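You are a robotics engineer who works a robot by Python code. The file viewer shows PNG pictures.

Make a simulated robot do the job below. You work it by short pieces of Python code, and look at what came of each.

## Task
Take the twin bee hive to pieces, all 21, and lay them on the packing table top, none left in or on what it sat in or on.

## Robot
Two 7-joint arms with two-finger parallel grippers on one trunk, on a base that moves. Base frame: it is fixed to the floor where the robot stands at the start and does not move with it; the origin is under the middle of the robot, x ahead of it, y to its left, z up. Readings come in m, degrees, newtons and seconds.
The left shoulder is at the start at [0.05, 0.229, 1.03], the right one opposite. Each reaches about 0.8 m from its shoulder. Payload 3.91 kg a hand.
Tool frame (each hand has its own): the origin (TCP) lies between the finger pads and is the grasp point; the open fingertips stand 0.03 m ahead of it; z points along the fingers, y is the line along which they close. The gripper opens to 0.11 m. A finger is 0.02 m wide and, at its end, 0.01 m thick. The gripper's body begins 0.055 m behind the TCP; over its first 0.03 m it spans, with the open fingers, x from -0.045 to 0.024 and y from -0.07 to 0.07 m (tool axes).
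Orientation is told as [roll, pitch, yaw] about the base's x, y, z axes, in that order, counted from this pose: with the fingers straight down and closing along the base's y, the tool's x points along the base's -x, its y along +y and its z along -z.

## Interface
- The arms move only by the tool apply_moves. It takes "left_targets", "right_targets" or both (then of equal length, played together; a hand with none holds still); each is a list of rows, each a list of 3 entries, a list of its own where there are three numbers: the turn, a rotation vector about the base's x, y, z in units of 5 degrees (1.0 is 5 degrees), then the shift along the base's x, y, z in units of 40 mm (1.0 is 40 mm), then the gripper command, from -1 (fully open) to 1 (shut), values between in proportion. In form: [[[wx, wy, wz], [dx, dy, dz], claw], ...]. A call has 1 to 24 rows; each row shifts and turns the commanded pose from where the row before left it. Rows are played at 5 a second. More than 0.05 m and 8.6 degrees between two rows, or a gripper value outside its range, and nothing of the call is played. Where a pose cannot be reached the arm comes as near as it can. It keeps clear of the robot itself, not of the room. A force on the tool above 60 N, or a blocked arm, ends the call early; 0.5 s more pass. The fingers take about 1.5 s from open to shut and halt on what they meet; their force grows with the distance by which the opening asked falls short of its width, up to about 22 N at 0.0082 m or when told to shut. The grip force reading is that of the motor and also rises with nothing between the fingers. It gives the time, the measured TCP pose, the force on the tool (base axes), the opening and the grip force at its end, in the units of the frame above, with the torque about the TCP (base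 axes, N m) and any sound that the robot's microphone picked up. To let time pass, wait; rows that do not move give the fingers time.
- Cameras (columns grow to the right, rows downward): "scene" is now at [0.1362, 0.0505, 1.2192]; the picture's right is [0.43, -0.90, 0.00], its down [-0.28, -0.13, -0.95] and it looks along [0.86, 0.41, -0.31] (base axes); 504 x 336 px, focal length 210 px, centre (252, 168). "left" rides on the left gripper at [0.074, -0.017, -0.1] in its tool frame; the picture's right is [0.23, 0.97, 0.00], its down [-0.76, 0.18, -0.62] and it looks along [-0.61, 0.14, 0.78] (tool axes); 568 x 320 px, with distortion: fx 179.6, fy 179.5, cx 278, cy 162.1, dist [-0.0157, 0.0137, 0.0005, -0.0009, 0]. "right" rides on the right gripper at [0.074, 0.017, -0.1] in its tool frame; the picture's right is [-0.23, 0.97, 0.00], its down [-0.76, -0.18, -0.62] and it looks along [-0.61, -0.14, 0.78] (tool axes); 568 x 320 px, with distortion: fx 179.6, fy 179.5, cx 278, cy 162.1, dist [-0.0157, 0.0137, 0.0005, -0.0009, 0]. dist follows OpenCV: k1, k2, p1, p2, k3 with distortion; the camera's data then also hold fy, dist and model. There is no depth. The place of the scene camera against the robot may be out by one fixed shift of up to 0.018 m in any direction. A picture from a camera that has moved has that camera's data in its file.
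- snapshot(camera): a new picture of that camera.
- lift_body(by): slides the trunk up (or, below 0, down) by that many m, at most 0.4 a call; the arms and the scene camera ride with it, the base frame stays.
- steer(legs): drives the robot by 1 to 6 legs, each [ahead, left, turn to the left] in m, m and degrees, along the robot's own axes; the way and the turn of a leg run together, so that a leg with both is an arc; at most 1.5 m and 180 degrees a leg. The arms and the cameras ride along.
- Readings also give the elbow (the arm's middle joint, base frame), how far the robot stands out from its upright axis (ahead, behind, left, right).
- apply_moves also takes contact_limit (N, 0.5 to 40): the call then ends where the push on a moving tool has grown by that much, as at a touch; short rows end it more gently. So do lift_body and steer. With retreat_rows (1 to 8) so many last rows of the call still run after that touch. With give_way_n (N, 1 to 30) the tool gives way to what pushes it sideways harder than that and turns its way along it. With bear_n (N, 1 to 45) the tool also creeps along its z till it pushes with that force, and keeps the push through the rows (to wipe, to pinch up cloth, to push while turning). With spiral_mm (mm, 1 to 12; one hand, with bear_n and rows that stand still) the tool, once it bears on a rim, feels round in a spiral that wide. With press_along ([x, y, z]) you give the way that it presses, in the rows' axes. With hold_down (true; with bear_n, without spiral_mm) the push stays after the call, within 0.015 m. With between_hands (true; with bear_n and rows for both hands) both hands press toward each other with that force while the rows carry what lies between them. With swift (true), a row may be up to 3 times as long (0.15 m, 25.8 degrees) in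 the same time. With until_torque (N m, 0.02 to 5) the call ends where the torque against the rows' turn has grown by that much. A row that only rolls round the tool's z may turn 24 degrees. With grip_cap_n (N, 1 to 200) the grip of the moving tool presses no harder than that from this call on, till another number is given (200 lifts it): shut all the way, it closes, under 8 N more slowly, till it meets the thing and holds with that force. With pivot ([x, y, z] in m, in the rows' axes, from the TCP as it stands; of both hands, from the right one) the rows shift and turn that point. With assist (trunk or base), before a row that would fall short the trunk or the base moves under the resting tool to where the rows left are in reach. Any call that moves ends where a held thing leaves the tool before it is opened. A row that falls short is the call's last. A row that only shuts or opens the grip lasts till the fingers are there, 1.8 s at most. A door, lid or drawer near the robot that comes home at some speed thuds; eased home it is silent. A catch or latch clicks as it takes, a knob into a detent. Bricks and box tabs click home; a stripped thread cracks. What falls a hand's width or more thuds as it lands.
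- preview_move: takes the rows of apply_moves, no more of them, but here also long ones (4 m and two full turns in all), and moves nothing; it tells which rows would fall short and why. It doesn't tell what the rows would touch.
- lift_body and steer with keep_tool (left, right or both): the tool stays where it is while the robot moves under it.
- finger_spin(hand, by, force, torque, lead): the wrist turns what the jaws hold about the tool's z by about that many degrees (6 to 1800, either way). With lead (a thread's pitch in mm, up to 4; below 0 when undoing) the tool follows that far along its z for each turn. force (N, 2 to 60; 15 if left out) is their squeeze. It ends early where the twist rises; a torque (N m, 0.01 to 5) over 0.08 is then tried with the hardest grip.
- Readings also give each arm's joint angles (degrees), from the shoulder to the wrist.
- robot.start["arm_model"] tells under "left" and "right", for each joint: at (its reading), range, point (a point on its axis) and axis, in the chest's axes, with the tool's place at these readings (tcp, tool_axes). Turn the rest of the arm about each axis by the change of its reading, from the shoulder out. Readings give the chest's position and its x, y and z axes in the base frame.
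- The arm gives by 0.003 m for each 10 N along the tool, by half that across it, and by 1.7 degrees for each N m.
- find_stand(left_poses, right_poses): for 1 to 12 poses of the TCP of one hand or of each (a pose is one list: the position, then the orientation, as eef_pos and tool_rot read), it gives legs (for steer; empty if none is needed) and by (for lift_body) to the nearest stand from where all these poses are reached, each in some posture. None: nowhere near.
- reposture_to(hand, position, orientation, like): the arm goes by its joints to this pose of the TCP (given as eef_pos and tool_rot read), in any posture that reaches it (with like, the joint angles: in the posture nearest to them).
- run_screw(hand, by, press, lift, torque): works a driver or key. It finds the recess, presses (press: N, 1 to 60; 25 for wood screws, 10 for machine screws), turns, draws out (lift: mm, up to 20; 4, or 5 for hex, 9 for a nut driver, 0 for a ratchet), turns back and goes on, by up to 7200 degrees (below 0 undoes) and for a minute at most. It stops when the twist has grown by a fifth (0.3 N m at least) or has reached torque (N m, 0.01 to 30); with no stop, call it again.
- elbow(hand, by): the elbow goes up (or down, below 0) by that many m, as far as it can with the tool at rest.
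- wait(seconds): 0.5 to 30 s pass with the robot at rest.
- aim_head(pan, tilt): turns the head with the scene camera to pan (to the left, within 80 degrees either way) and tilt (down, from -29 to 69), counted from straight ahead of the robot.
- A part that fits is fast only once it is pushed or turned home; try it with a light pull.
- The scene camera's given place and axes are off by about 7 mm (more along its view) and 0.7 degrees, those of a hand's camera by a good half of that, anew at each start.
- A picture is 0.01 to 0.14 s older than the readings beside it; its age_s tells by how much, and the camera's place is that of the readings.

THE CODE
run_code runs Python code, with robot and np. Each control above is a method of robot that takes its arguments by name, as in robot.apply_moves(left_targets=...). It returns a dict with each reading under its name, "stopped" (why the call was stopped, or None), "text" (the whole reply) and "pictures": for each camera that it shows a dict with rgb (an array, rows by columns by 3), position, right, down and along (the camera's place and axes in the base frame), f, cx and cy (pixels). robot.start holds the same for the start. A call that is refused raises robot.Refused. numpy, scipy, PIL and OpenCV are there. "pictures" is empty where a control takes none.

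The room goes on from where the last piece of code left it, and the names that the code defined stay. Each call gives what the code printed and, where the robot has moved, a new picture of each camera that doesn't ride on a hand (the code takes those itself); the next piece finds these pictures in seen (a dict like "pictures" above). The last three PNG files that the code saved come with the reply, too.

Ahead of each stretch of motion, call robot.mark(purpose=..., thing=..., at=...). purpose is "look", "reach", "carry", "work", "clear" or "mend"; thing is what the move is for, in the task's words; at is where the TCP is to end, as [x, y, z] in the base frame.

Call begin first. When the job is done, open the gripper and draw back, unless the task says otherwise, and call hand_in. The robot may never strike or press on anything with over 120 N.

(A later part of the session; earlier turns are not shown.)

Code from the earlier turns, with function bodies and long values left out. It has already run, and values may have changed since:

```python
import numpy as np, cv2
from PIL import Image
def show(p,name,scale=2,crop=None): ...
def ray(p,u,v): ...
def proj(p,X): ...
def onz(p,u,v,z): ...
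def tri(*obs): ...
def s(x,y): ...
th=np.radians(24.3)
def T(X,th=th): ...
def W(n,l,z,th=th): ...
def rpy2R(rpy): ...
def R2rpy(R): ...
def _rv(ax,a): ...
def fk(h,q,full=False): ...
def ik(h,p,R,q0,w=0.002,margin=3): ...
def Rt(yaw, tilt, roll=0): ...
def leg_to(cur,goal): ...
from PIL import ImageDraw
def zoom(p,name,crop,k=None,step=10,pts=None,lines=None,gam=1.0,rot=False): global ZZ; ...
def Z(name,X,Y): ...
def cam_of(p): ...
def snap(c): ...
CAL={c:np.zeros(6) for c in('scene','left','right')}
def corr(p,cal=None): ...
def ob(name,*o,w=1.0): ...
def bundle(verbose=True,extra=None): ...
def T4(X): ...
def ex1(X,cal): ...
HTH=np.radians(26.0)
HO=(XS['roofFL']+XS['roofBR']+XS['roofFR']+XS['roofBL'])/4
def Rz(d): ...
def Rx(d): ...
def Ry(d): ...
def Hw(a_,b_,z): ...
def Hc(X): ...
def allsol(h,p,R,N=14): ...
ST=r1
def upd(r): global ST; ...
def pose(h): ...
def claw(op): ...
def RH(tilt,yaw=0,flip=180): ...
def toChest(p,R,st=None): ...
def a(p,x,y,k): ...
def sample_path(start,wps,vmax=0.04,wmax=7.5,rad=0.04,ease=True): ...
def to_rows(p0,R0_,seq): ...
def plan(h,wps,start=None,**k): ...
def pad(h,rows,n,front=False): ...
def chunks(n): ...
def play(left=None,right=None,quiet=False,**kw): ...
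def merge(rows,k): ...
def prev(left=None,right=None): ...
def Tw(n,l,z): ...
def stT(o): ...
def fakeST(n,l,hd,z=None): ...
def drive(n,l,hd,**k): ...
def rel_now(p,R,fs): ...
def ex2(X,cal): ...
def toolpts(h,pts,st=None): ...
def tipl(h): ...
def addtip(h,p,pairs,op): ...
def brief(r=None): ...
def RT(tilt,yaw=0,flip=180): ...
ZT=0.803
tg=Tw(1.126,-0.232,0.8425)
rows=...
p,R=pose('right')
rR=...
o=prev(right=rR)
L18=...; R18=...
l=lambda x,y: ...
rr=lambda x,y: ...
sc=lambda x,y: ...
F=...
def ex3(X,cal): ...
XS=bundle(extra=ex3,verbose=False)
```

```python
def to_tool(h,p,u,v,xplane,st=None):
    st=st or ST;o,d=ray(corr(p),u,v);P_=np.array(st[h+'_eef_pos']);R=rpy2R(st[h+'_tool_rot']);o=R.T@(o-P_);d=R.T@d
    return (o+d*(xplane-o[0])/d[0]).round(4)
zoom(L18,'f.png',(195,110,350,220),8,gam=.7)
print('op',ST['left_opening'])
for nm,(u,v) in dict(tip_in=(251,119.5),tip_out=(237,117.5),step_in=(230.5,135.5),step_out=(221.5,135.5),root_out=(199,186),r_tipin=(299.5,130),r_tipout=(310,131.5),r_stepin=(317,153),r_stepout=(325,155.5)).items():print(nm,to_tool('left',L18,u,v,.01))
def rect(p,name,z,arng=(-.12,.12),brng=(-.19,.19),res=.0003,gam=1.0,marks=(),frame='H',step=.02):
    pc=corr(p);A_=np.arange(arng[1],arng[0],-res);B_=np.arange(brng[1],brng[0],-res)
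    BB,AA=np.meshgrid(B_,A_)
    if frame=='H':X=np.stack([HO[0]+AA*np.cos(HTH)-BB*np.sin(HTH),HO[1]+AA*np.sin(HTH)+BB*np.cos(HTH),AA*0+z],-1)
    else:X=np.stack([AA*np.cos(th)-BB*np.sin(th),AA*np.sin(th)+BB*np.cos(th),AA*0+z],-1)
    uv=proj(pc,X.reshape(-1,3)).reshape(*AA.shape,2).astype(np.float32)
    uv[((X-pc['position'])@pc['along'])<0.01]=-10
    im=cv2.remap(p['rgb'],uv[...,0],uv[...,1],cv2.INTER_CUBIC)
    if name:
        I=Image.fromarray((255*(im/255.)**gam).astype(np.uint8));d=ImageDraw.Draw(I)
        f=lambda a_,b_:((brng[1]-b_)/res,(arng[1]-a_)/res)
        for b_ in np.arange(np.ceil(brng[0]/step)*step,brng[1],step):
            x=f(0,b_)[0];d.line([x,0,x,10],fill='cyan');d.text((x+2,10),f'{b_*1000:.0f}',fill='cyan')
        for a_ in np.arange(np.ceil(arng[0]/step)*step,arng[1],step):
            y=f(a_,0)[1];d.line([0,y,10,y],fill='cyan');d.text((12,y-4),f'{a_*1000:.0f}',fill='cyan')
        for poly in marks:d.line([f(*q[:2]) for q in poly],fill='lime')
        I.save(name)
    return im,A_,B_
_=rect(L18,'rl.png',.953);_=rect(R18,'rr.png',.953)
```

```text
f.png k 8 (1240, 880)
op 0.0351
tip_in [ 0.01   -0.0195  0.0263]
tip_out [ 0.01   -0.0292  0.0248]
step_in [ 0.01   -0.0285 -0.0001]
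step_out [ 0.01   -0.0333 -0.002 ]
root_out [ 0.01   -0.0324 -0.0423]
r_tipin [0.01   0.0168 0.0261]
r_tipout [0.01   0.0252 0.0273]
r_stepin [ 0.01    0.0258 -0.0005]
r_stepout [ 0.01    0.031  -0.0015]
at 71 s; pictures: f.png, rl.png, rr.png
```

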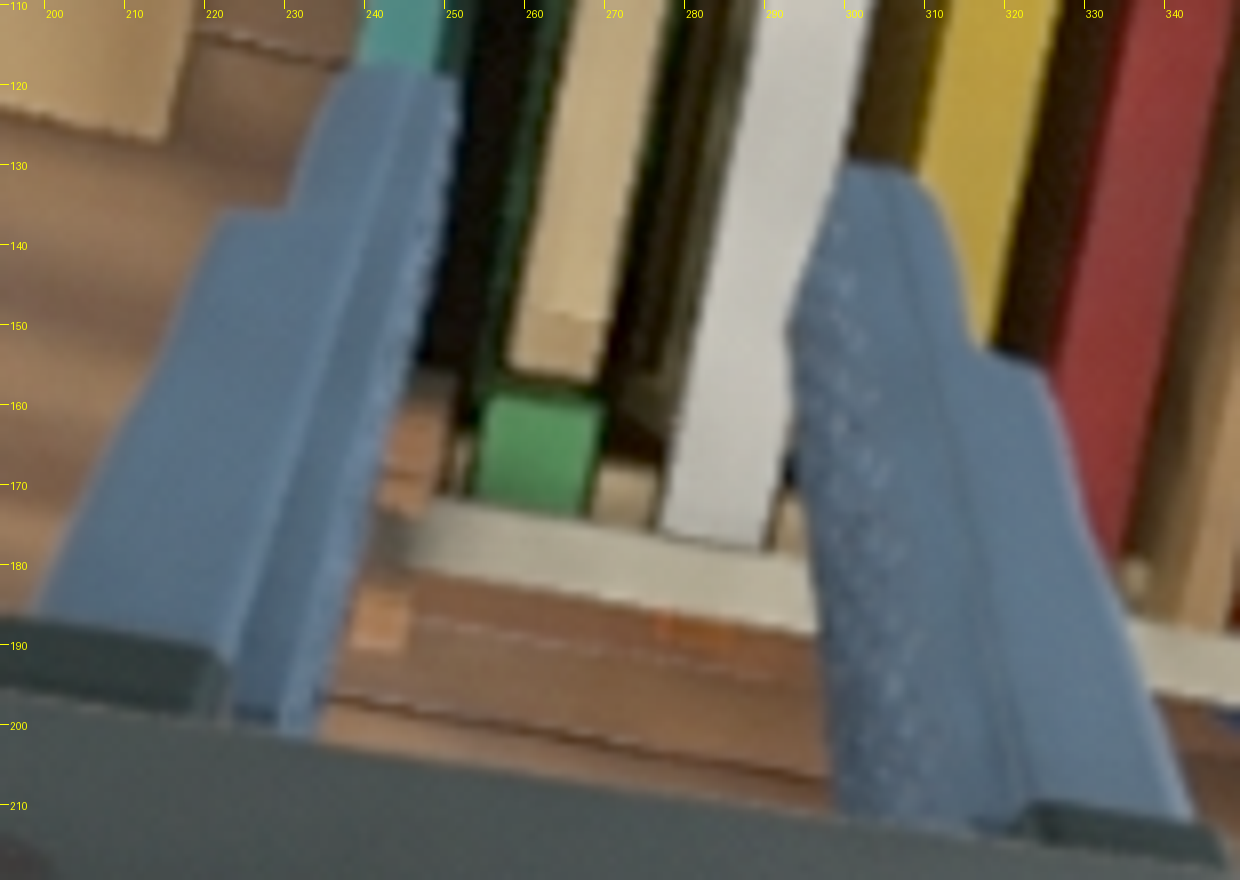

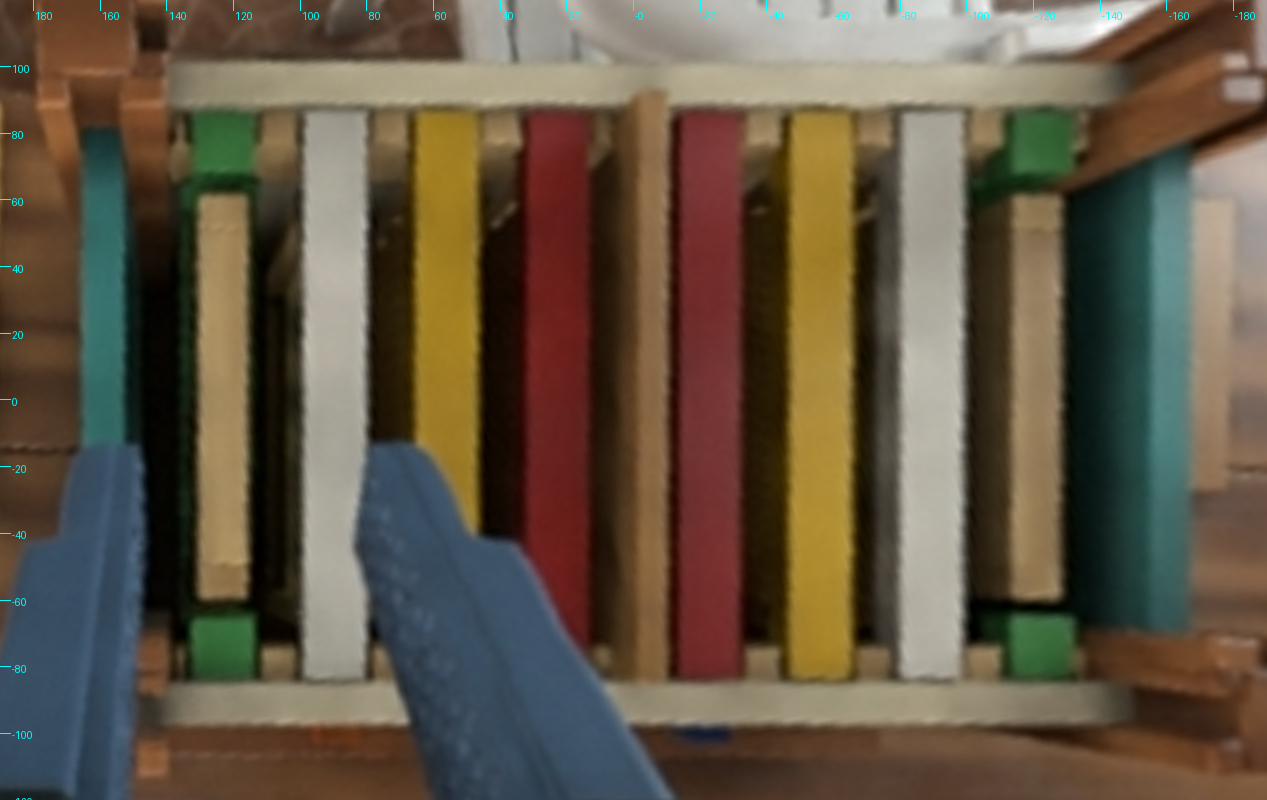

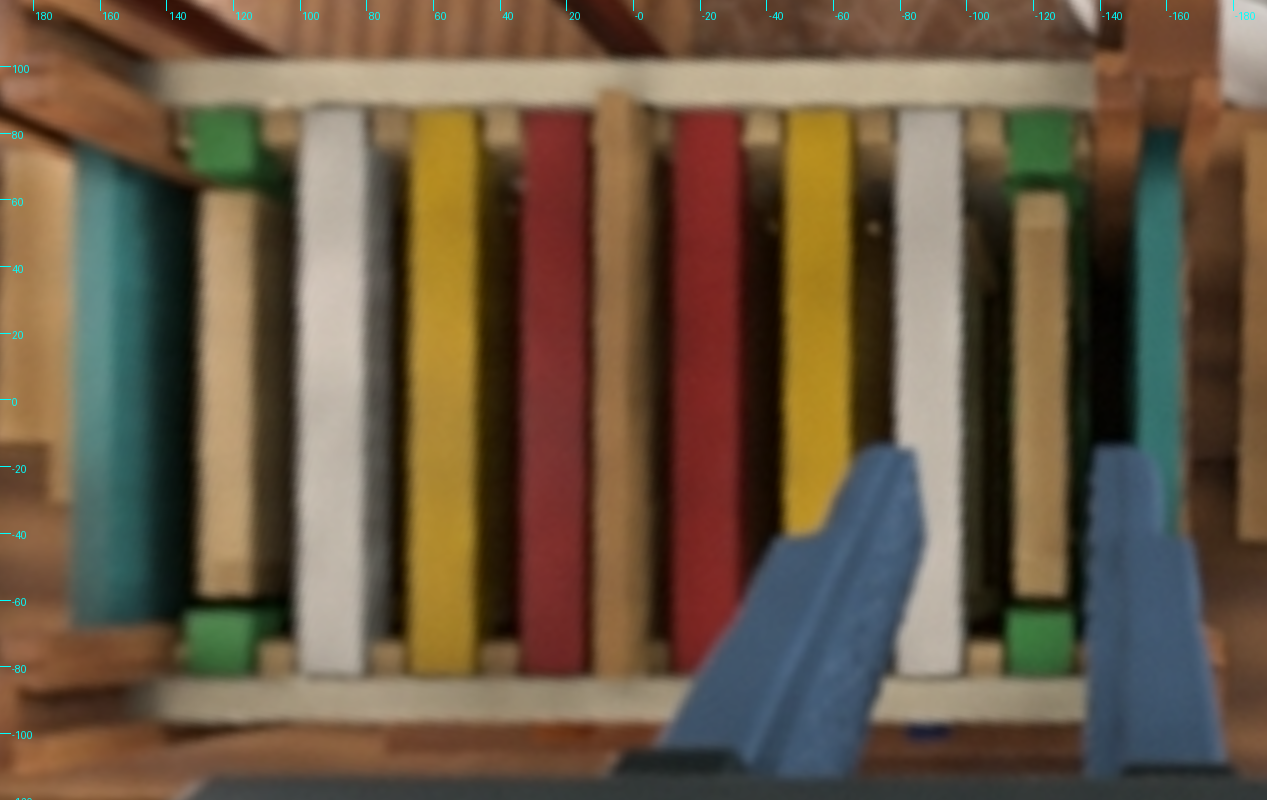

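```python
def boxpts(x,y,z,s=.012):
    g=[np.linspace(lo,hi,max(2,int(np.ceil((hi-lo)/s))+1)) for lo,hi in(x,y,z)]
    G=np.stack(np.meshgrid(*g,indexing='ij'),-1);m=np.zeros(G.shape[:3],bool);m[[0,-1]]=1;m[:,[0,-1]]=1;m[:,:,[0,-1]]=1
    return G[m]
def handpts(h,op):
    o=op/2;sy=-1 if h=='left' else 1;D={}
    D['finger']=np.vstack([boxpts((-.01,.01),sorted((s_*o,s_*(o+.0105))),(0,.03)) for s_ in(1,-1)]+[boxpts((-.01,.01),sorted((s_*o,s_*(o+.015))),(-.055,0)) for s_ in(1,-1)])
    D['body']=np.vstack([boxpts((-.024,.024),(-.07,.07),(-.085,-.055)),boxpts((-.045,-.024),(-.018,.018),(-.085,-.055)),boxpts((-.036,.036),(-.075,.075),(-.12,-.085),.015)])
    D['cam']=boxpts((.06,.115),(sy*.02-.028,sy*.02+.028),(-.145,-.085),.02)
    return D
# obstacles: name -> (R 3x3 world, centre, half sizes)
OBST={}
def addbox(name,frame,n,l_,z):
    c=[(n[0]+n[1])/2,(l_[0]+l_[1])/2,(z[0]+z[1])/2];hs=np.array([n[1]-n[0],l_[1]-l_[0],z[1]-z[0]])/2
    OBST[name]=(Rz(24.3),Tw(*c),hs) if frame=='T' else (Rz(26.0),Hw(*c),hs)
addbox('table','T',(.553,1.243),(-.807,.752),(.77,ZT))
addbox('basket','T',(.555,1.21),(.45,.72),(ZT,.912))
addbox('floor','H',(-.136,.112),(-.178,.178),(ZT,.831))
addbox('hivebody','H',(-.098,.103),(-.166,.166),(.83,.963))
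for sa in(1,-1):
    for sb in(1,-1):addbox(f'post{sa}{sb}','H',sorted((.002+sa*.069,.002+sa*.107)),sorted((sb*.138,sb*.174)),(.83,.985))
addbox('roof','T',(.89,1.255),(-.805,-.567),(ZT,.835));addbox('roofh','T',(1.06,1.085),(-.79,-.585),(ZT,.86))
OBST['cloth']=(Rz(24.3-22),Tw(.768,-.568,.82),np.array([.10,.112,.018]))
addbox('coverL','T',(1.043,1.238),(.272,.432),(ZT,.81));addbox('coverR','T',(1.042,1.237),(-.317,-.157),(ZT,.81))
def sdist(X,ob_):
    R,c,hs=ob_;q=np.abs((X-c)@R)-hs
    return np.linalg.norm(np.maximum(q,0),axis=1)+np.minimum(q.max(1),0)
def simulate(h,seq,held=None,q0=None,st=None,skip=(),lim=.012,verbose=True,heldn=None):
    """seq list of (p,R,c); held: points in tool frame"""
    st=st or ST;q=np.array(q0 if q0 is not None else ST[h+'_joint angles'],float);C=np.array(st['chest axes']).T;c0=np.array(st['chest position'])
    worst={};qs=[];bad=[]
    for i,(p,R,c) in enumerate(seq):
        q,e,ea=ik(h,*toChest(p,R,st),q,margin=2);qs.append(q)
        if e>.001 or ea>.5:bad.append((i,round(e,3),round(ea,1)))
        pts=[C@x+c0 for x in fk(h,q,True)[2]]
        parts={k:(v@R.T+p,0) for k,v in handpts(h,.055*(1-c)).items()}
        parts['wrist']=(np.linspace(p-.14*R[:,2],p-.19*R[:,2],3),.048);parts['fore']=(np.linspace(pts[3],pts[5],8),.052);parts['elbow']=(np.array([pts[3]]),.065);parts['upper']=(np.linspace(pts[1],pts[3],6),.055)
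        if held is not None and (heldn is None or i<heldn):parts['held']=(held@R.T+p,0)
        for pn,(X,rad) in parts.items():
            for on,o in OBST.items():
                if on in skip or (pn,on) in skip:continue
                d=sdist(X,o).min()-rad
                if d<worst.get((pn,on),(lim,))[0]:worst[(pn,on)]=(round(float(d),4),i)
    qs=np.array(qs)
    if verbose:print(len(seq),'poses; unreachable',bad[:4],'\n close:',worst,'\n qmin',qs.min(0).round(),'qmax',qs.max(0).round(),'qend',qs[-1].round())
    return qs,worst,bad
def grasp_pose(a_,b_,top,tilt,D,yaw=0):
    t=np.radians(tilt);z=top-D+.03*np.cos(t)+.01*np.sin(t);fw=(z-(top-min(.007,D/2)))*np.tan(t)
    if D<.012:fw=min(fw,.03*np.sin(t)-.01*np.cos(t)+.004)
    return Hw(a_-fw*np.cos(np.radians(yaw)),b_-fw*np.sin(np.radians(yaw)),z),RH(tilt,yaw)
class Held:
    def __init__(s_,h,ptool,Rtool,ptop,Rp,L,H,t,D,tb=None):
        s_.h=h;s_.R=Rp.T@Rtool;s_.p=Rp.T@(ptool-ptop);s_.L,s_.H,s_.t,s_.D=L,H,t,D;s_.tb=tb or t
    def tool(s_,ptop,Rp): return ptop+Rp@s_.p,Rp@s_.R
    def pts(s_): return (boxpts((-s_.L/2,s_.L/2),(-s_.t/2,s_.t/2),(-s_.H,0),.02)-s_.p)@s_.R
    def lean(s_,B,psi,sg,al):
        Rp=Rz(24.3+psi)@Rx(sg*(90-al));return s_.tool(B-Rp@np.array([0,-sg*s_.tb/2,-s_.H]),Rp)
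    def release(s_,p,R,psi,sg,al,opend=.07,back=.024,clear=.003,z0=0.002):
        """rows after touch-down at tool pose p,R: open a little, follow the piece's arc down, slide out"""
        d=sg*Rz(24.3+psi)[:,1];z=np.array([0,0,1.]);A=np.radians(al);nu=np.sin(A)*d+np.cos(A)*z
        E=lambda b_:s_.H*(-np.cos(b_)*d+np.sin(b_)*z)
        op1=s_.t+.028;seq=[(p,R,claw(op1))]
        b0=A-np.arcsin(.014/s_.H)
        zt=lambda pp,op:(handpts(s_.h,op)['finger']@R.T+pp)[:,2].min()
        def at(b_,op,u):return p+E(b_)-E(A)+(op-s_.t)/2*nu
        b1=min(np.linspace(b0,0,60),key=lambda b_:abs(zt(at(b_,opend,1),opend)-(ZT+clear)))
        n=max(3,int(np.ceil(s_.H*(b0-b1)/.011)))
        for k in range(1,n+1):
            u=k/n;ue=u*(1.35-.35*u);op=op1+(opend-op1)*u;seq.append((at(b0+(b1-b0)*ue,op,u),R,claw(op)))
        pe=seq[-1][0]
        for f_,dz in((.35,0),(.75,0),(1.15,.002),(1.5,.012)):seq.append((pe-d*back*f_+z*dz,R,claw(opend)))
        return seq
def slotB(n,l_,psi,sg,H,z=0.002):
    "n,l: middle of the piece as it will lie"
    return Tw(n,l_,ZT+z)+sg*Rz(24.3+psi)[:,1]*H/2
def carry_seq(hd,start,B,psi,sg,al,zc=1.0,pre=55,via=None,c=1.):
    p,R=start;Rp0=R@hd.R.T;top0=p-Rp0@hd.p
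    lift=zc+hd.H-top0[2]
    wps=[]
    if lift>.004:
        wps=[dict(p=p+[0,0,.02],v=.01,r=.004),dict(p=p+[0,0,lift],v=.026,r=.018)] if lift>.1 else [dict(p=p+[0,0,lift],v=.026,r=.018)]
    if via: wps+=via
    pa,Ra=hd.lean(B,psi,sg,75);pa=pa+[0,0,.5*(zc-ZT)]
    pb,Rb=hd.lean(B,psi,sg,al+6);pb=pb+[0,0,.03]
    pc,Rc=hd.lean(B,psi,sg,al)
    wps+=[dict(p=pa,R=Ra,r=.06),dict(p=pb,R=Rb,v=.028,r=.012),dict(p=pc,R=Rc,v=.012)]
    return sample_path((p,R,c),wps)
gp,gR=grasp_pose(.0025,.090,.953,25,.021)
hd=Held('left',gp,gR,Hw(.0025,.09,.953),Rz(26),.17,.11,.019,.021)
B=slotB(.975,.352,90,-1,.11)
p1,R1_=hd.tool(Tw(.95,.30,1.11),Rz(24.3+62))
seq=carry_seq(hd,(gp,gR),B,90,-1,40,via=[dict(p=p1,R=R1_,r=.06)]);n1=len(seq)
seq+=hd.release(*seq[-1][:2],90,-1,40)
_=simulate('left',seq,hd.pts(),heldn=n1,skip=('hivebody',));print(n1,[T4(x[0]).tolist() for x in seq[n1-1:]])
```

```text
37 poses; unreachable [] 
 close: {('held', 'table'): (0.002, 27), ('held', 'coverL'): (0.0096, 27), ('finger', 'table'): (0.0026, 32)} 
 qmin [  62.   15.  -88.   57.   13. -113. -143.] qmax [100.  63. -61. 118.  68. -77.  -9.] qend [ 63.  63. -88. 118.  13. -81. -10.]
28 [[0.9439, 0.3439, 0.8897], [0.9439, 0.3439, 0.8897], [0.9401, 0.3439, 0.8802], [0.9377, 0.3439, 0.8723], [0.9367, 0.3439, 0.8657], [0.9368, 0.3439, 0.8607], [0.9284, 0.3439, 0.8607], [0.9188, 0.3439, 0.8607], [0.9092, 0.3439, 0.8627], [0.9008, 0.3439, 0.8727]]
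at 71 s; pictures: none, as the robot has not moved
```

```python
def finger_off(h,p,st=None):
    st=st or ST;pc=corr(p);P_=np.array(st[h+'_eef_pos']);R=rpy2R(st[h+'_tool_rot']);o=st[h+'_opening']/2
    ys=np.arange(-o-.022,o+.022,.0001);out=[]
    for z in(.006,.011,.016):
        X=P_+np.stack([ys*0+.009,ys,ys*0+z],1)@R.T;uv=proj(pc,X).astype(np.float32)
        c=cv2.remap(p['rgb'].astype(np.float32),uv[None,:,0],uv[None,:,1],cv2.INTER_LINEAR)[0]
        bl=(c[:,2]-c[:,0])/(c.sum(1)+30);m=bl>.5*np.percentile(bl,90)
        i=np.where(m)[0];out.append((ys[i[0]],ys[i[-1]]))
    out=np.array(out);return out.mean().round(4),(out[:,1]-out[:,0]).mean().round(4)
def edges(p,z,arng,brng):
    im,A_,B_=rect(p,None,z,arng,brng,res=.0002);pr=im.astype(float).mean(0);g=np.linalg.norm(np.gradient(cv2.GaussianBlur(pr[None],(0,0),3)[0],axis=0),axis=1)
    from scipy.signal import find_peaks
    i,_=find_peaks(g,height=g.max()*.2,distance=10);return [round(float(B_[k])*1000,1) for k in i]
def foot(h,p,R,op):
    out=[]
    for s_ in(1,-1):
        c=[Hc(p+R@np.array([x,s_*y,.03])) for x,y in((-.01,op/2),(.01,op/2),(.01,op/2+.01),(-.01,op/2+.01),(-.01,op/2))];out.append(c)
    return out
robot.mark(purpose='reach',thing='left white frame',at=list(gp))
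r=play(left=plan('left',[dict(p=gp+[0,0,.042],R=gR,c=claw(.023),v=.03,w=4)]))
Lp=snap('left');print('finger centre, span',finger_off('left',Lp),'edges',edges(Lp,.953,(.03,.06),(.04,.14)))
_=rect(Lp,'rl.png',.953,(-.06,.11),(.02,.17),res=.0002,marks=foot('left',gp,gR,.023),gam=.8)
```

```text
t 72.4 stopped:  base [ 0.4053 -0.0019 24.9   ] chest z 1.13
  left H [-0.006   0.0901  1.0046] T [1.0635 0.1365 1.0046] rot [0.1, 25.0, -154.0] F [-0.3, -0.2, -0.1] M [0.02, 0.02, -0.02] op 0.0226 0.1 q [  82   18  -65   64   56  -88 -139] el [0.75 0.31 1.1 ]
  right H [-0.0551 -0.123   1.0813] T [ 1.0208 -0.078   1.0813] rot [0.1, 34.6, -154.1] F [-0.4, 0.1, -0.4] M [-0.03, -0.03, 0.0] op 0.0296 0.1 q [  91   21  -72   81   59  -89 -126] el [ 0.76 -0.32  1.14]
finger centre, span (np.float64(-0.001), np.float64(0.0422)) edges [130.4, 115.4, 98.8, 79.4, 64.6, 45.4]
at 72 s; pictures: scene, rl.png
```

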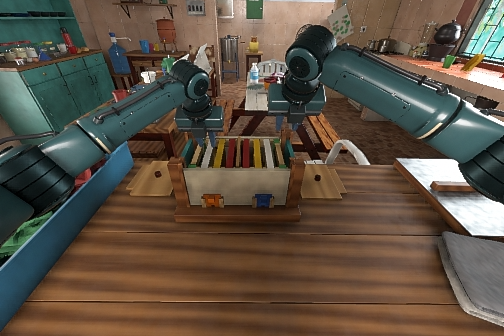

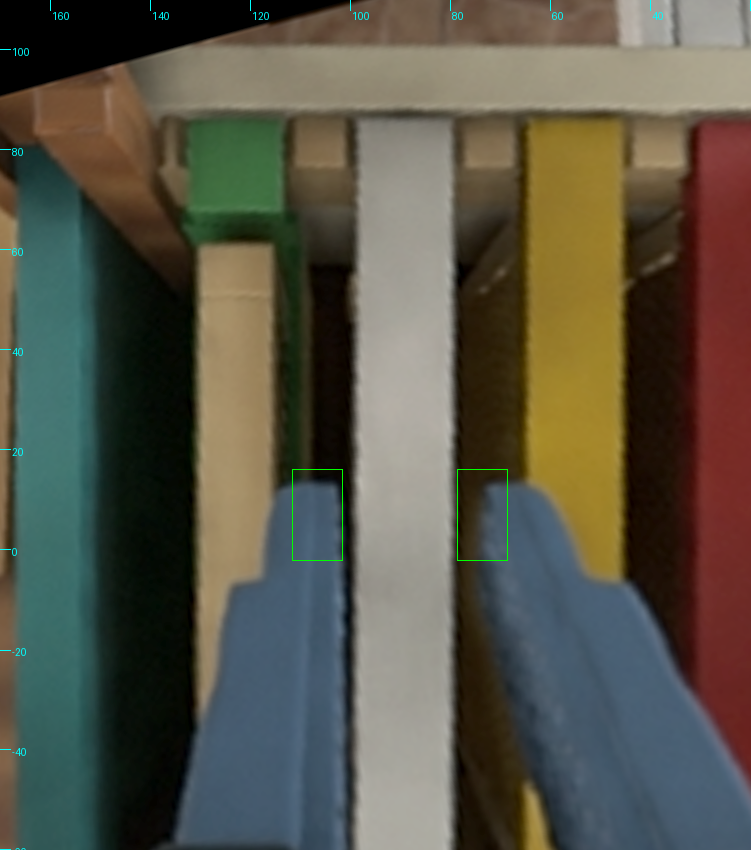

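```python
gp,gR=grasp_pose(.0015,.0881,.953,25,.019)
p,R=pose('left')
r=play(left=plan('left',[dict(p=gp+[0,0,.024],R=gR,v=.012)],ease=False),quiet=True)
r=play(left=plan('left',[dict(p=gp,R=gR,v=.005)],ease=False),contact_limit=4)
if not r['stopped']:
    r=play(left=[[[0,0,0],[0,0,0],1.0]])
Lp=snap('left');zoom(Lp,'left.png',(170,0,400,230),4)
```

```text
t 74.8 stopped:  base [ 0.4053 -0.0019 24.9   ] chest z 1.13
  left H [-0.0069  0.0875  0.966 ] T [1.0626 0.1339 0.966 ] rot [0.0, 24.8, -154.1] F [0.3, 0.8, 0.1] M [0.02, 0.01, 0.0] op 0.0226 0.0 q [  78   19  -66   65   54  -85 -138] el [0.75 0.31 1.08]
  right H [-0.055  -0.1231  1.0813] T [ 1.0208 -0.0781  1.0813] rot [0.1, 34.6, -154.1] F [0.6, -0.5, 0.0] M [0.01, 0.01, 0.0] op 0.0296 0.0 q [  91   21  -72   81   59  -89 -126] el [ 0.76 -0.32  1.14]
t 75.5 stopped:  base [ 0.4053 -0.0019 24.9   ] chest z 1.13
  left H [-0.0076  0.0889  0.966 ] T [1.0619 0.1352 0.966 ] rot [0.0, 24.8, -154.0] F [-0.8, 1.6, 0.9] M [0.06, 0.01, 0.0] op 0.0172 22.3 q [  78   19  -66   65   54  -85 -138] el [0.75 0.31 1.07]
  right H [-0.055  -0.1229  1.0813] T [ 1.0208 -0.0779  1.0813] rot [0.1, 34.6, -154.0] F [0.6, 0.3, 0.3] M [-0.01, 0.02, 0.0] op 0.0296 0.1 q [  91   21  -72   81   59  -89 -126] el [ 0.76 -0.32  1.14]
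left.png k 4 (920, 920)
at 75 s; pictures: scene, left.png
```

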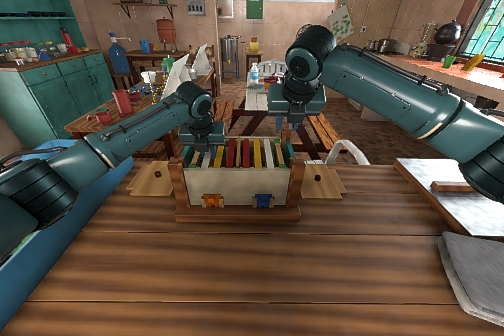

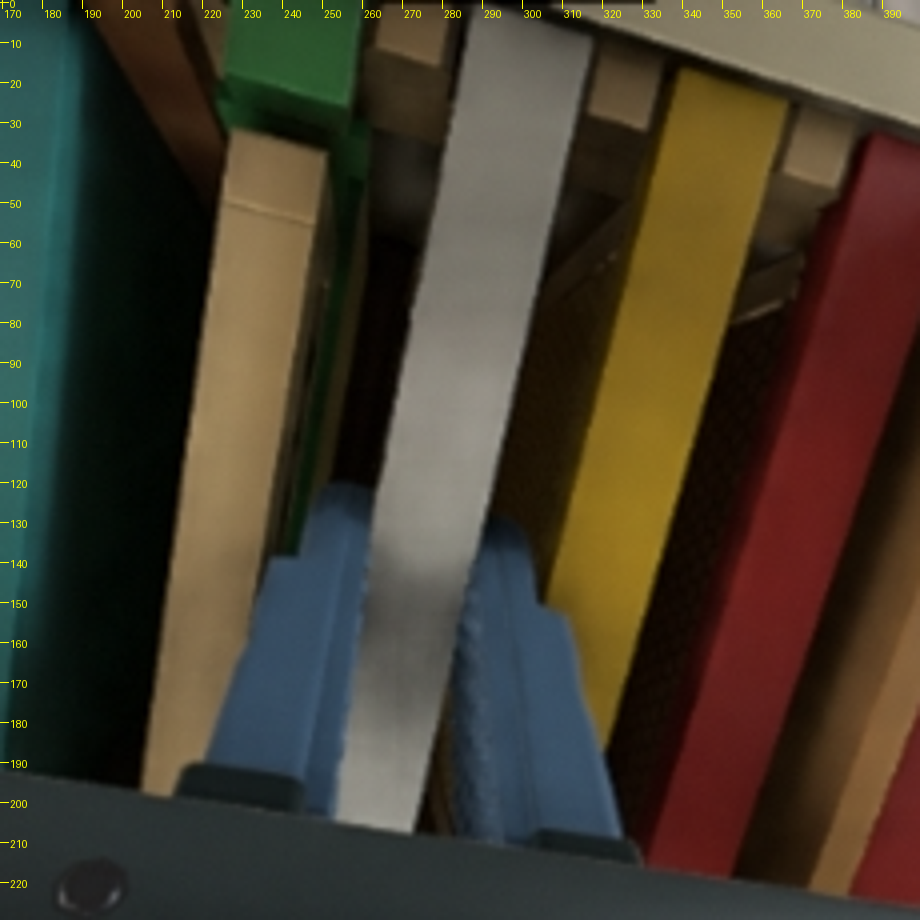

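```python
robot.mark(purpose='carry',thing='left white frame',at=list(Tw(.94,.345,.89)))
p,R=pose('left');G0=(p.copy(),R.copy())
r=play(left=plan('left',[dict(p=p+[0,0,.02],v=.009,r=.004),dict(p=p+[0,0,.15],v=.026)]))
Sp=snap('scene');Rp_=snap('right');zoom(Sp,'s.png',(160,60,280,180),8);zoom(Rp_,'r.png',(0,60,200,260),5)
```

```text
t 77.7 stopped:  base [ 0.4053 -0.0019 24.9   ] chest z 1.13
  left H [-0.007   0.087   1.1166] T [1.0626 0.1333 1.1166] rot [0.1, 24.8, -154.1] F [0.1, -1.0, -0.2] M [0.03, 0.03, 0.02] op 0.0172 21.6 q [  94   14  -61   55   59  -97 -144] el [0.76 0.29 1.16]
  right H [-0.055  -0.123   1.0812] T [ 1.0208 -0.078   1.0812] rot [0.1, 34.6, -154.1] F [0.8, 0.8, -0.7] M [-0.02, 0.01, 0.0] op 0.0296 0.1 q [  91   21  -72   81   59  -89 -126] el [ 0.76 -0.32  1.14]
s.png k 8 (960, 960)
r.png k 5 (1000, 1000)
at 78 s; pictures: scene, s.png, r.png
```

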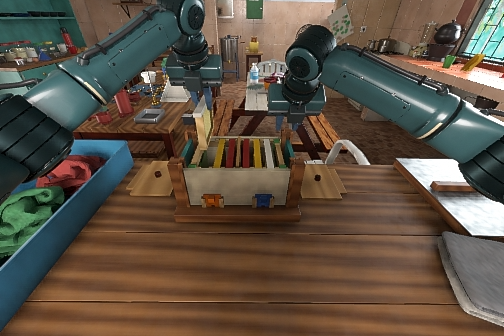

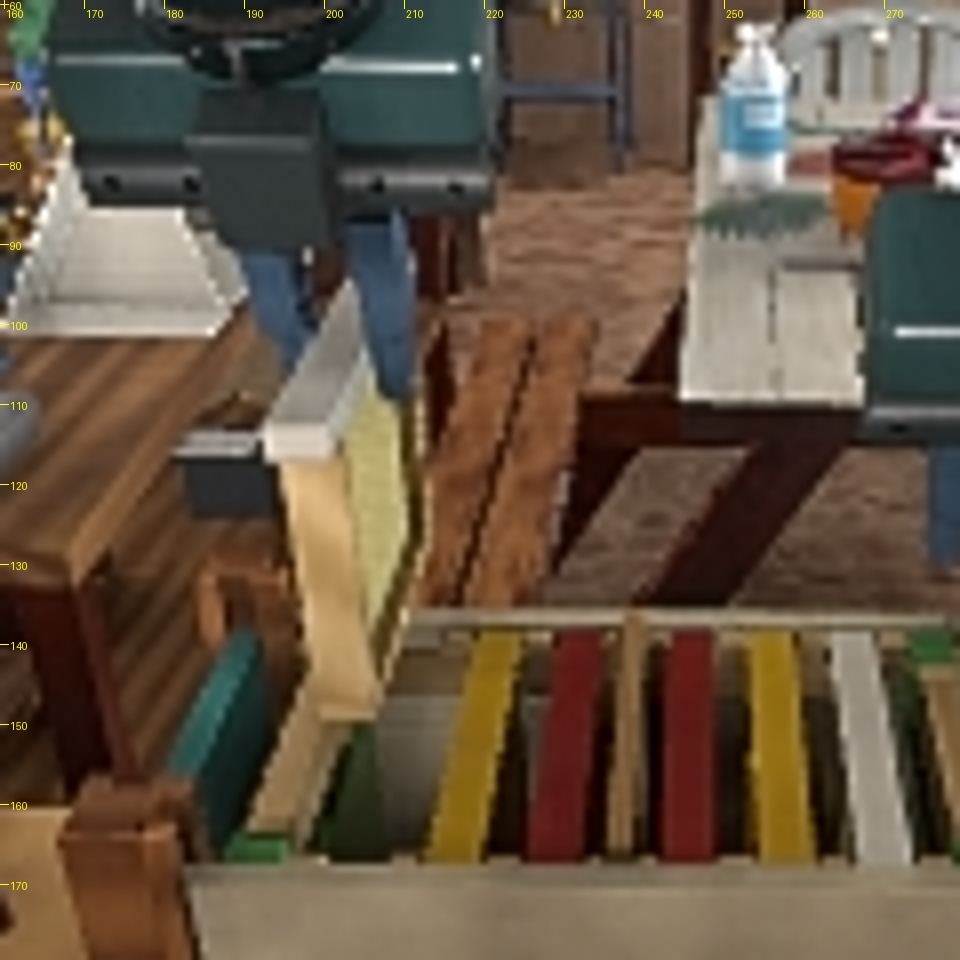

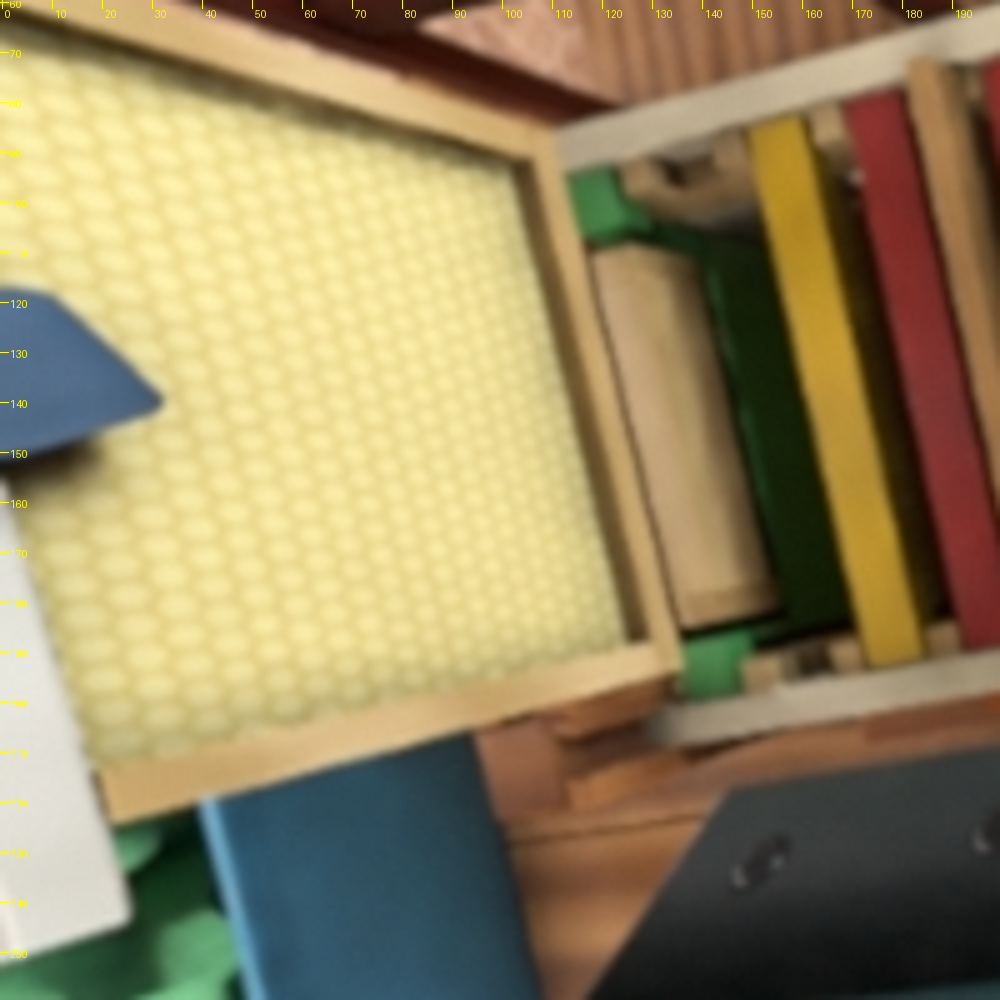

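```python
def onH(p,u,v,axis,val):
    o,d=ray(corr(p),u,v);e=Rz(26)[:,axis];t=(val-(o-HO)@e)/(d@e);return Hc(o+t*d)
for nm,xy in dict(botB=(553,128),botF=(683,668),sideTopF=(113,826),lugF=(132,920),tip=(163,402)).items():print(nm,onH(*Z('r.png',*xy),1,.0785))
print('botF tri',Hc(tri((corr(Sp),*Z('s.png',375,718)[1:]),(corr(Rp_),*Z('r.png',683,668)[1:]))[0]))
print('lugF tri',Hc(tri((corr(Sp),*Z('s.png',332,459)[1:]),(corr(Rp_),*Z('r.png',132,920)[1:]))[0]))
for nm,xy,av in (('lug top R',(331,425),-.083),('lug top L',(263,425),-.083),('bot R',(375,718),-.062),('bot L',(318,720),-.062)):print(nm,onH(*Z('s.png',*xy),0,av))
```

```text
botB [0.0738 0.0785 1.0011]
botF [-0.067   0.0785  1.0028]
sideTopF [-0.067   0.0785  1.0954]
lugF [-0.0818  0.0785  1.096 ]
tip [0.0001 0.0785 1.0786]
botF tri [-0.067   0.0785  1.0031]
lugF tri [-0.0817  0.0784  1.0964]
lug top R [-0.083   0.0772  1.107 ]
lug top L [-0.083   0.096   1.1068]
bot R [-0.062   0.0796  1.0002]
bot L [-0.062   0.0982  0.9993]
at 78 s; pictures: none, as the robot has not moved
```

```python
p,R=pose('left')
hd=Held('left',p,R,Hw(.003,.087,1.1063),Rz(26),.17,.1045,.019,.021)
B=slotB(.976,.350,90,-1,.1045,z=.0015)
def carry2(hd,start,B,psi,sg,al,via=(),hi=.10,c=1.,vmax=.04):
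    p,R=start
    pa,Ra=hd.lean(B,psi,sg,68);pa=pa+[0,0,hi]
    pb,Rb=hd.lean(B,psi,sg,al+5);pb=pb+[0,0,.025]
    pc,Rc=hd.lean(B,psi,sg,al)
    return sample_path((p,R,c),list(via)+[dict(p=pa,R=Ra,r=.06),dict(p=pb,R=Rb,v=.028,r=.012),dict(p=pc,R=Rc,v=.011)],vmax=vmax)
p1,R1_=hd.tool(Tw(.97,.30,1.10),Rz(24.3+58)@Rx(-10))
seq=carry2(hd,(p,R),B,90,-1,40,via=[dict(p=p1,R=R1_,r=.06)]);n1=len(seq)
rel=hd.release(*seq[-1][:2],90,-1,40)
_=simulate('left',seq+rel,hd.pts(),heldn=n1)
rows=to_rows(p,R,seq);o=prev(left=to_rows(p,R,seq+rel))
if 'every row is in reach' in o['text']:
    r=play(left=rows)
    Lp=snap('left');Sp=snap('scene');show(Lp,'left.png',2);zoom(Sp,'s.png',(60,130,220,260),7)
```

```text
29 poses; unreachable [] 
 close: {('held', 'post-11'): (0.0005, 8), ('held', 'table'): (0.0015, 19), ('held', 'coverL'): (0.0094, 19), ('finger', 'table'): (0.0027, 26)} 
 qmin [  42.   16.  -63.   59.    8. -113. -140.] qmax [ 93.  59. -55. 118.  59. -80. -21.] qend [ 42.  59. -62. 118.   8. -83. -21.]
29 rows: every row is in reach
t 82.1 stopped:  base [ 0.4053 -0.0019 24.9   ] chest z 1.1308
  left H [-0.1173  0.2979  0.8845] T [0.9461 0.3409 0.8845] rot [52.7, 16.1, -45.9] F [-0.8, -0.9, -0.7] M [-0.05, 0.04, 0.02] op 0.0172 21.7 q [ 62  58 -81 110  16 -80 -16] el [0.62 0.48 1.05]
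  right H [-0.055  -0.123   1.0813] T [ 1.0208 -0.078   1.0813] rot [0.1, 34.6, -154.1] F [0.4, -0.1, -0.6] M [0.0, 0.0, -0.04] op 0.0296 0.1 q [  92   21  -73   81   59  -89 -126] el [ 0.76 -0.32  1.14]
s.png k 7 (1120, 910)
at 82 s; pictures: scene, left.png, s.png
```

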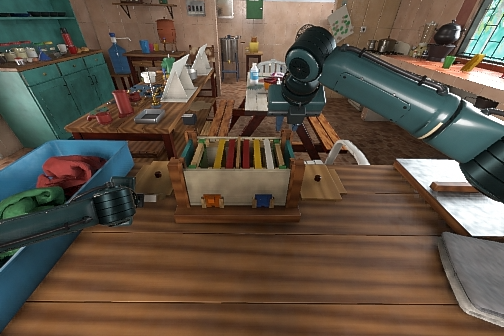

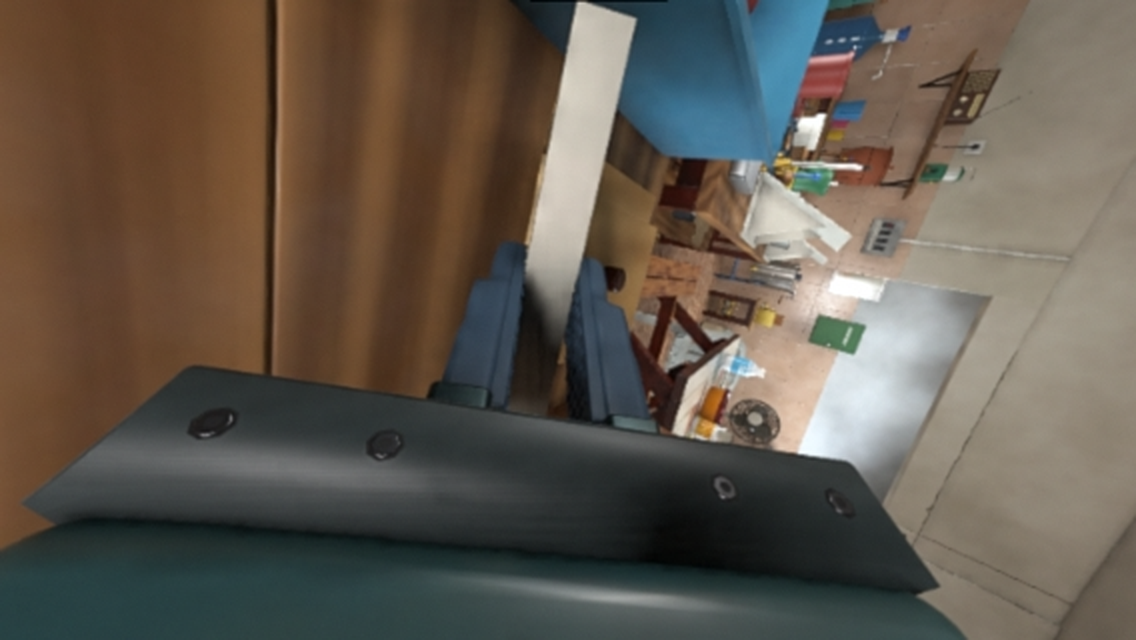

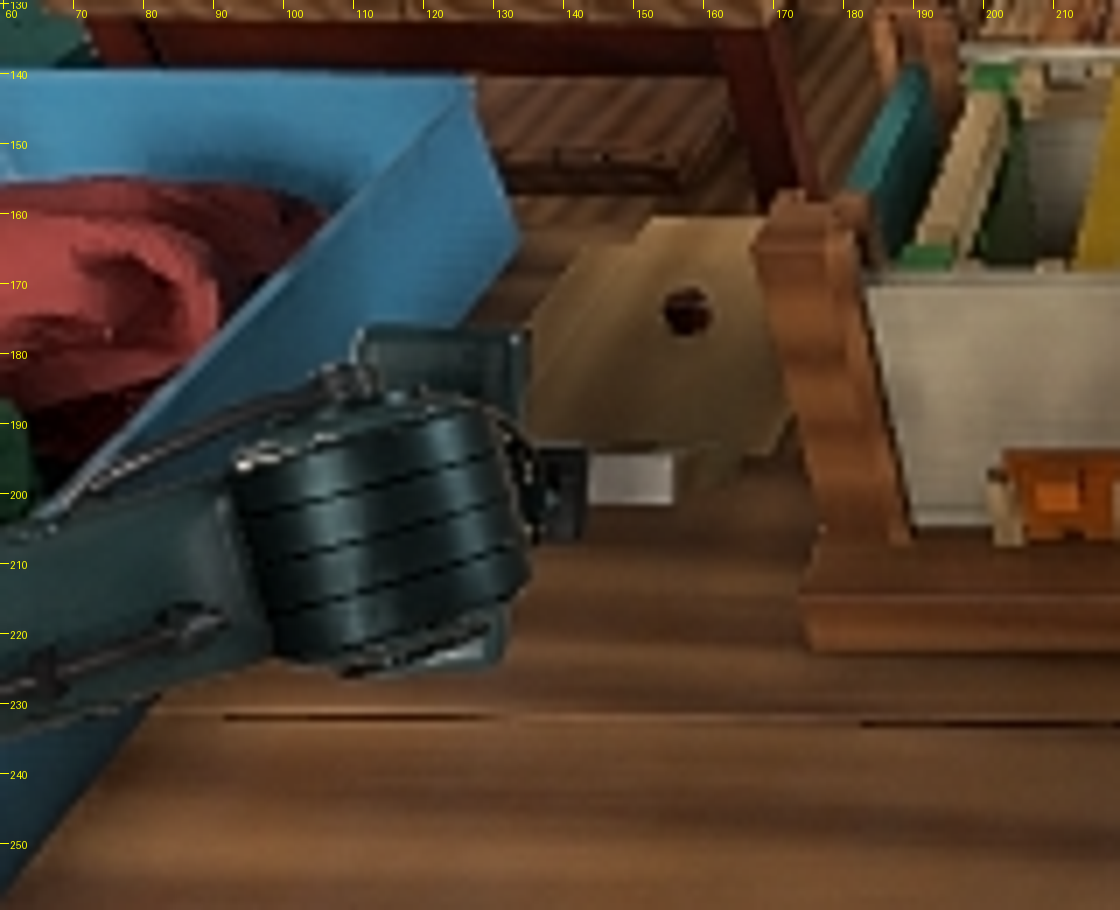

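```python
p,R=seq[-1][:2]
robot.mark(purpose='clear',thing='left white frame',at=list(rel[-1][0]))
r=play(left=to_rows(p,R,rel))
Lp=snap('left');Sp=snap('scene');show(Lp,'left.png',2);Rp_=snap('right');_=rect(Rp_,'rr.png',.953)
```

```text
t 84.7 stopped:  base [ 0.4053 -0.0019 24.9   ] chest z 1.1308
  left H [-0.1608  0.2989  0.8712] T [0.9026 0.3405 0.8712] rot [52.7, 16.0, -45.9] F [-0.2, 0.2, 0.2] M [-0.05, -0.02, 0.03] op 0.0702 0.0 q [ 58  62 -82 118  12 -82 -12] el [0.6  0.5  1.05]
  right H [-0.0552 -0.1231  1.0814] T [ 1.0206 -0.0781  1.0814] rot [0.1, 34.6, -154.1] F [0.2, -0.4, -0.3] M [-0.02, 0.0, -0.02] op 0.0296 0.0 q [  92   21  -73   81   59  -89 -126] el [ 0.76 -0.32  1.14]
at 85 s; pictures: scene, left.png, rr.png
```

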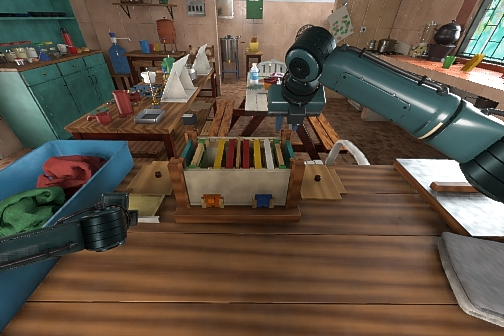

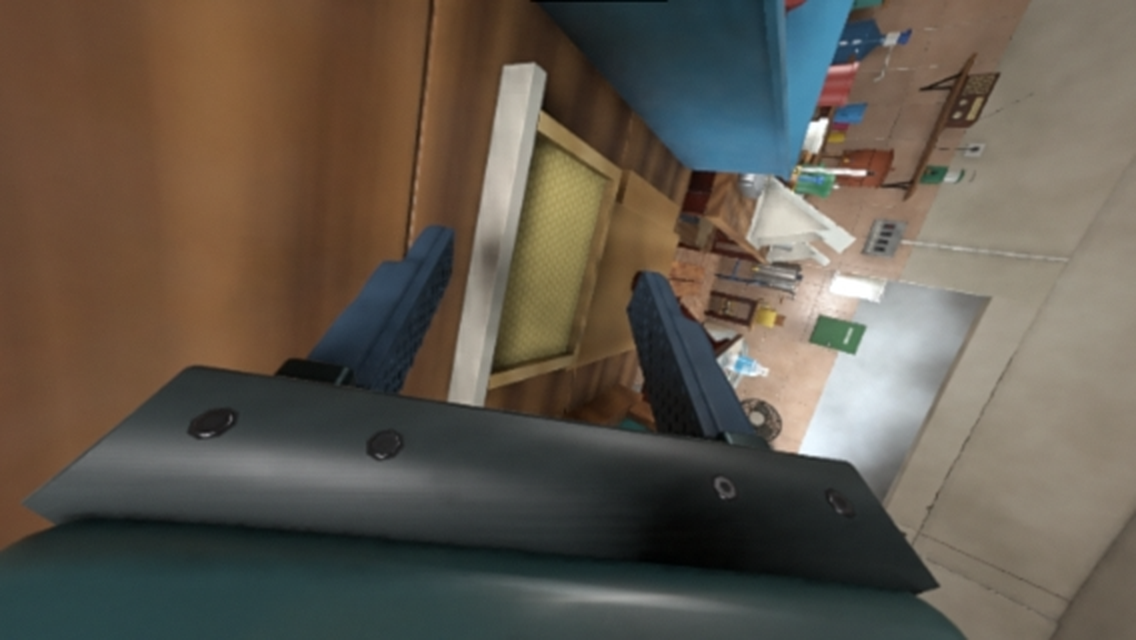

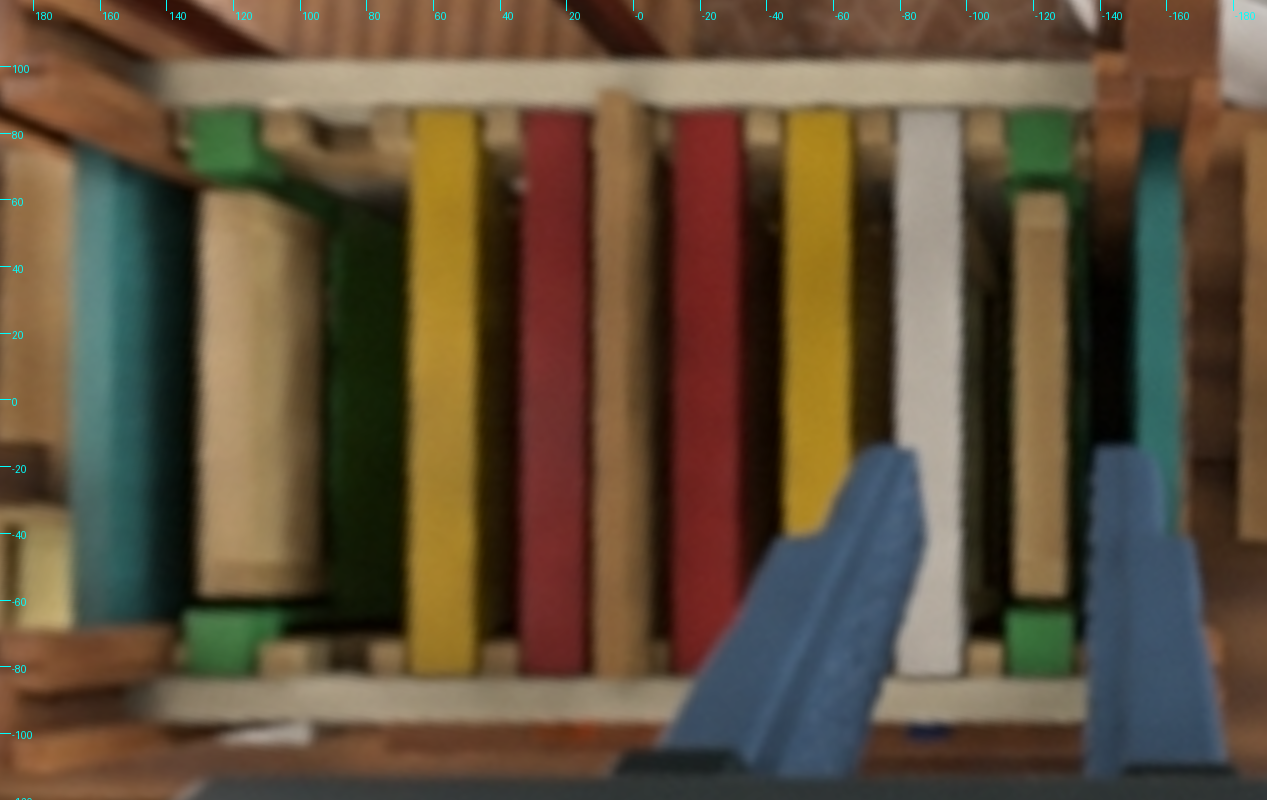

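```python
Lc=corr(Lp)
print('frame1',[T4(onz(*a(Lc,x,y,2),z)) for x,y,z in [(503,66,ZT),(535,62,ZT+.019),(623,171,ZT+.019),(577,367,ZT+.019)]])
addbox('whiteL','T',(.92,1.03),(.265,.437),(ZT,ZT+.019))
gp,gR=grasp_pose(.003,.0003,.965,36,.0085)
robot.mark(purpose='reach',thing='divider',at=list(gp))
r=play(right=plan('right',[dict(p=gp+[0,0,.036],R=gR,c=claw(.024),v=.03,w=4)]))
Rp_=snap('right');print('finger centre, span',finger_off('right',Rp_),'edges',edges(Rp_,.965,(.04,.07),(-.04,.04)))
_=rect(Rp_,'rr.png',.965,(-.06,.11),(-.08,.08),res=.0002,marks=foot('right',gp,gR,.024),gam=.8)
Sp=snap('scene');zoom(Sp,'s.png',(200,110,290,180),12)
```

```text
frame1 [array([0.9326, 0.4355, 0.803 ]), array([0.9317, 0.4351, 0.822 ]), array([1.0308, 0.4199, 0.822 ]), array([1.031, 0.283, 0.822])]
t 86.7 stopped:  base [ 0.4053 -0.0019 24.9   ] chest z 1.1308
  left H [-0.1594  0.2994  0.8715] T [0.904  0.3411 0.8715] rot [52.7, 16.1, -45.9] F [-0.5, -0.2, 0.9] M [-0.04, 0.0, 0.0] op 0.0702 0.0 q [ 58  62 -82 117  12 -82 -12] el [0.59 0.49 1.04]
  right H [-0.0104  0.      1.0216] T [1.0617 0.0463 1.0216] rot [0.2, 36.3, -153.9] F [-0.8, -0.5, -0.4] M [0.0, 0.02, 0.0] op 0.0237 0.0 q [  89   -3  -77   53   52  -78 -126] el [ 0.76 -0.19  1.13]
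finger centre, span (np.float64(0.0011), np.float64(0.0444)) edges [29.4, 11.6, 4.2, -4.6, -8.4, -13.6, -31.4]
s.png k 12 (1080, 840)
at 87 s; pictures: scene, rr.png, s.png
```

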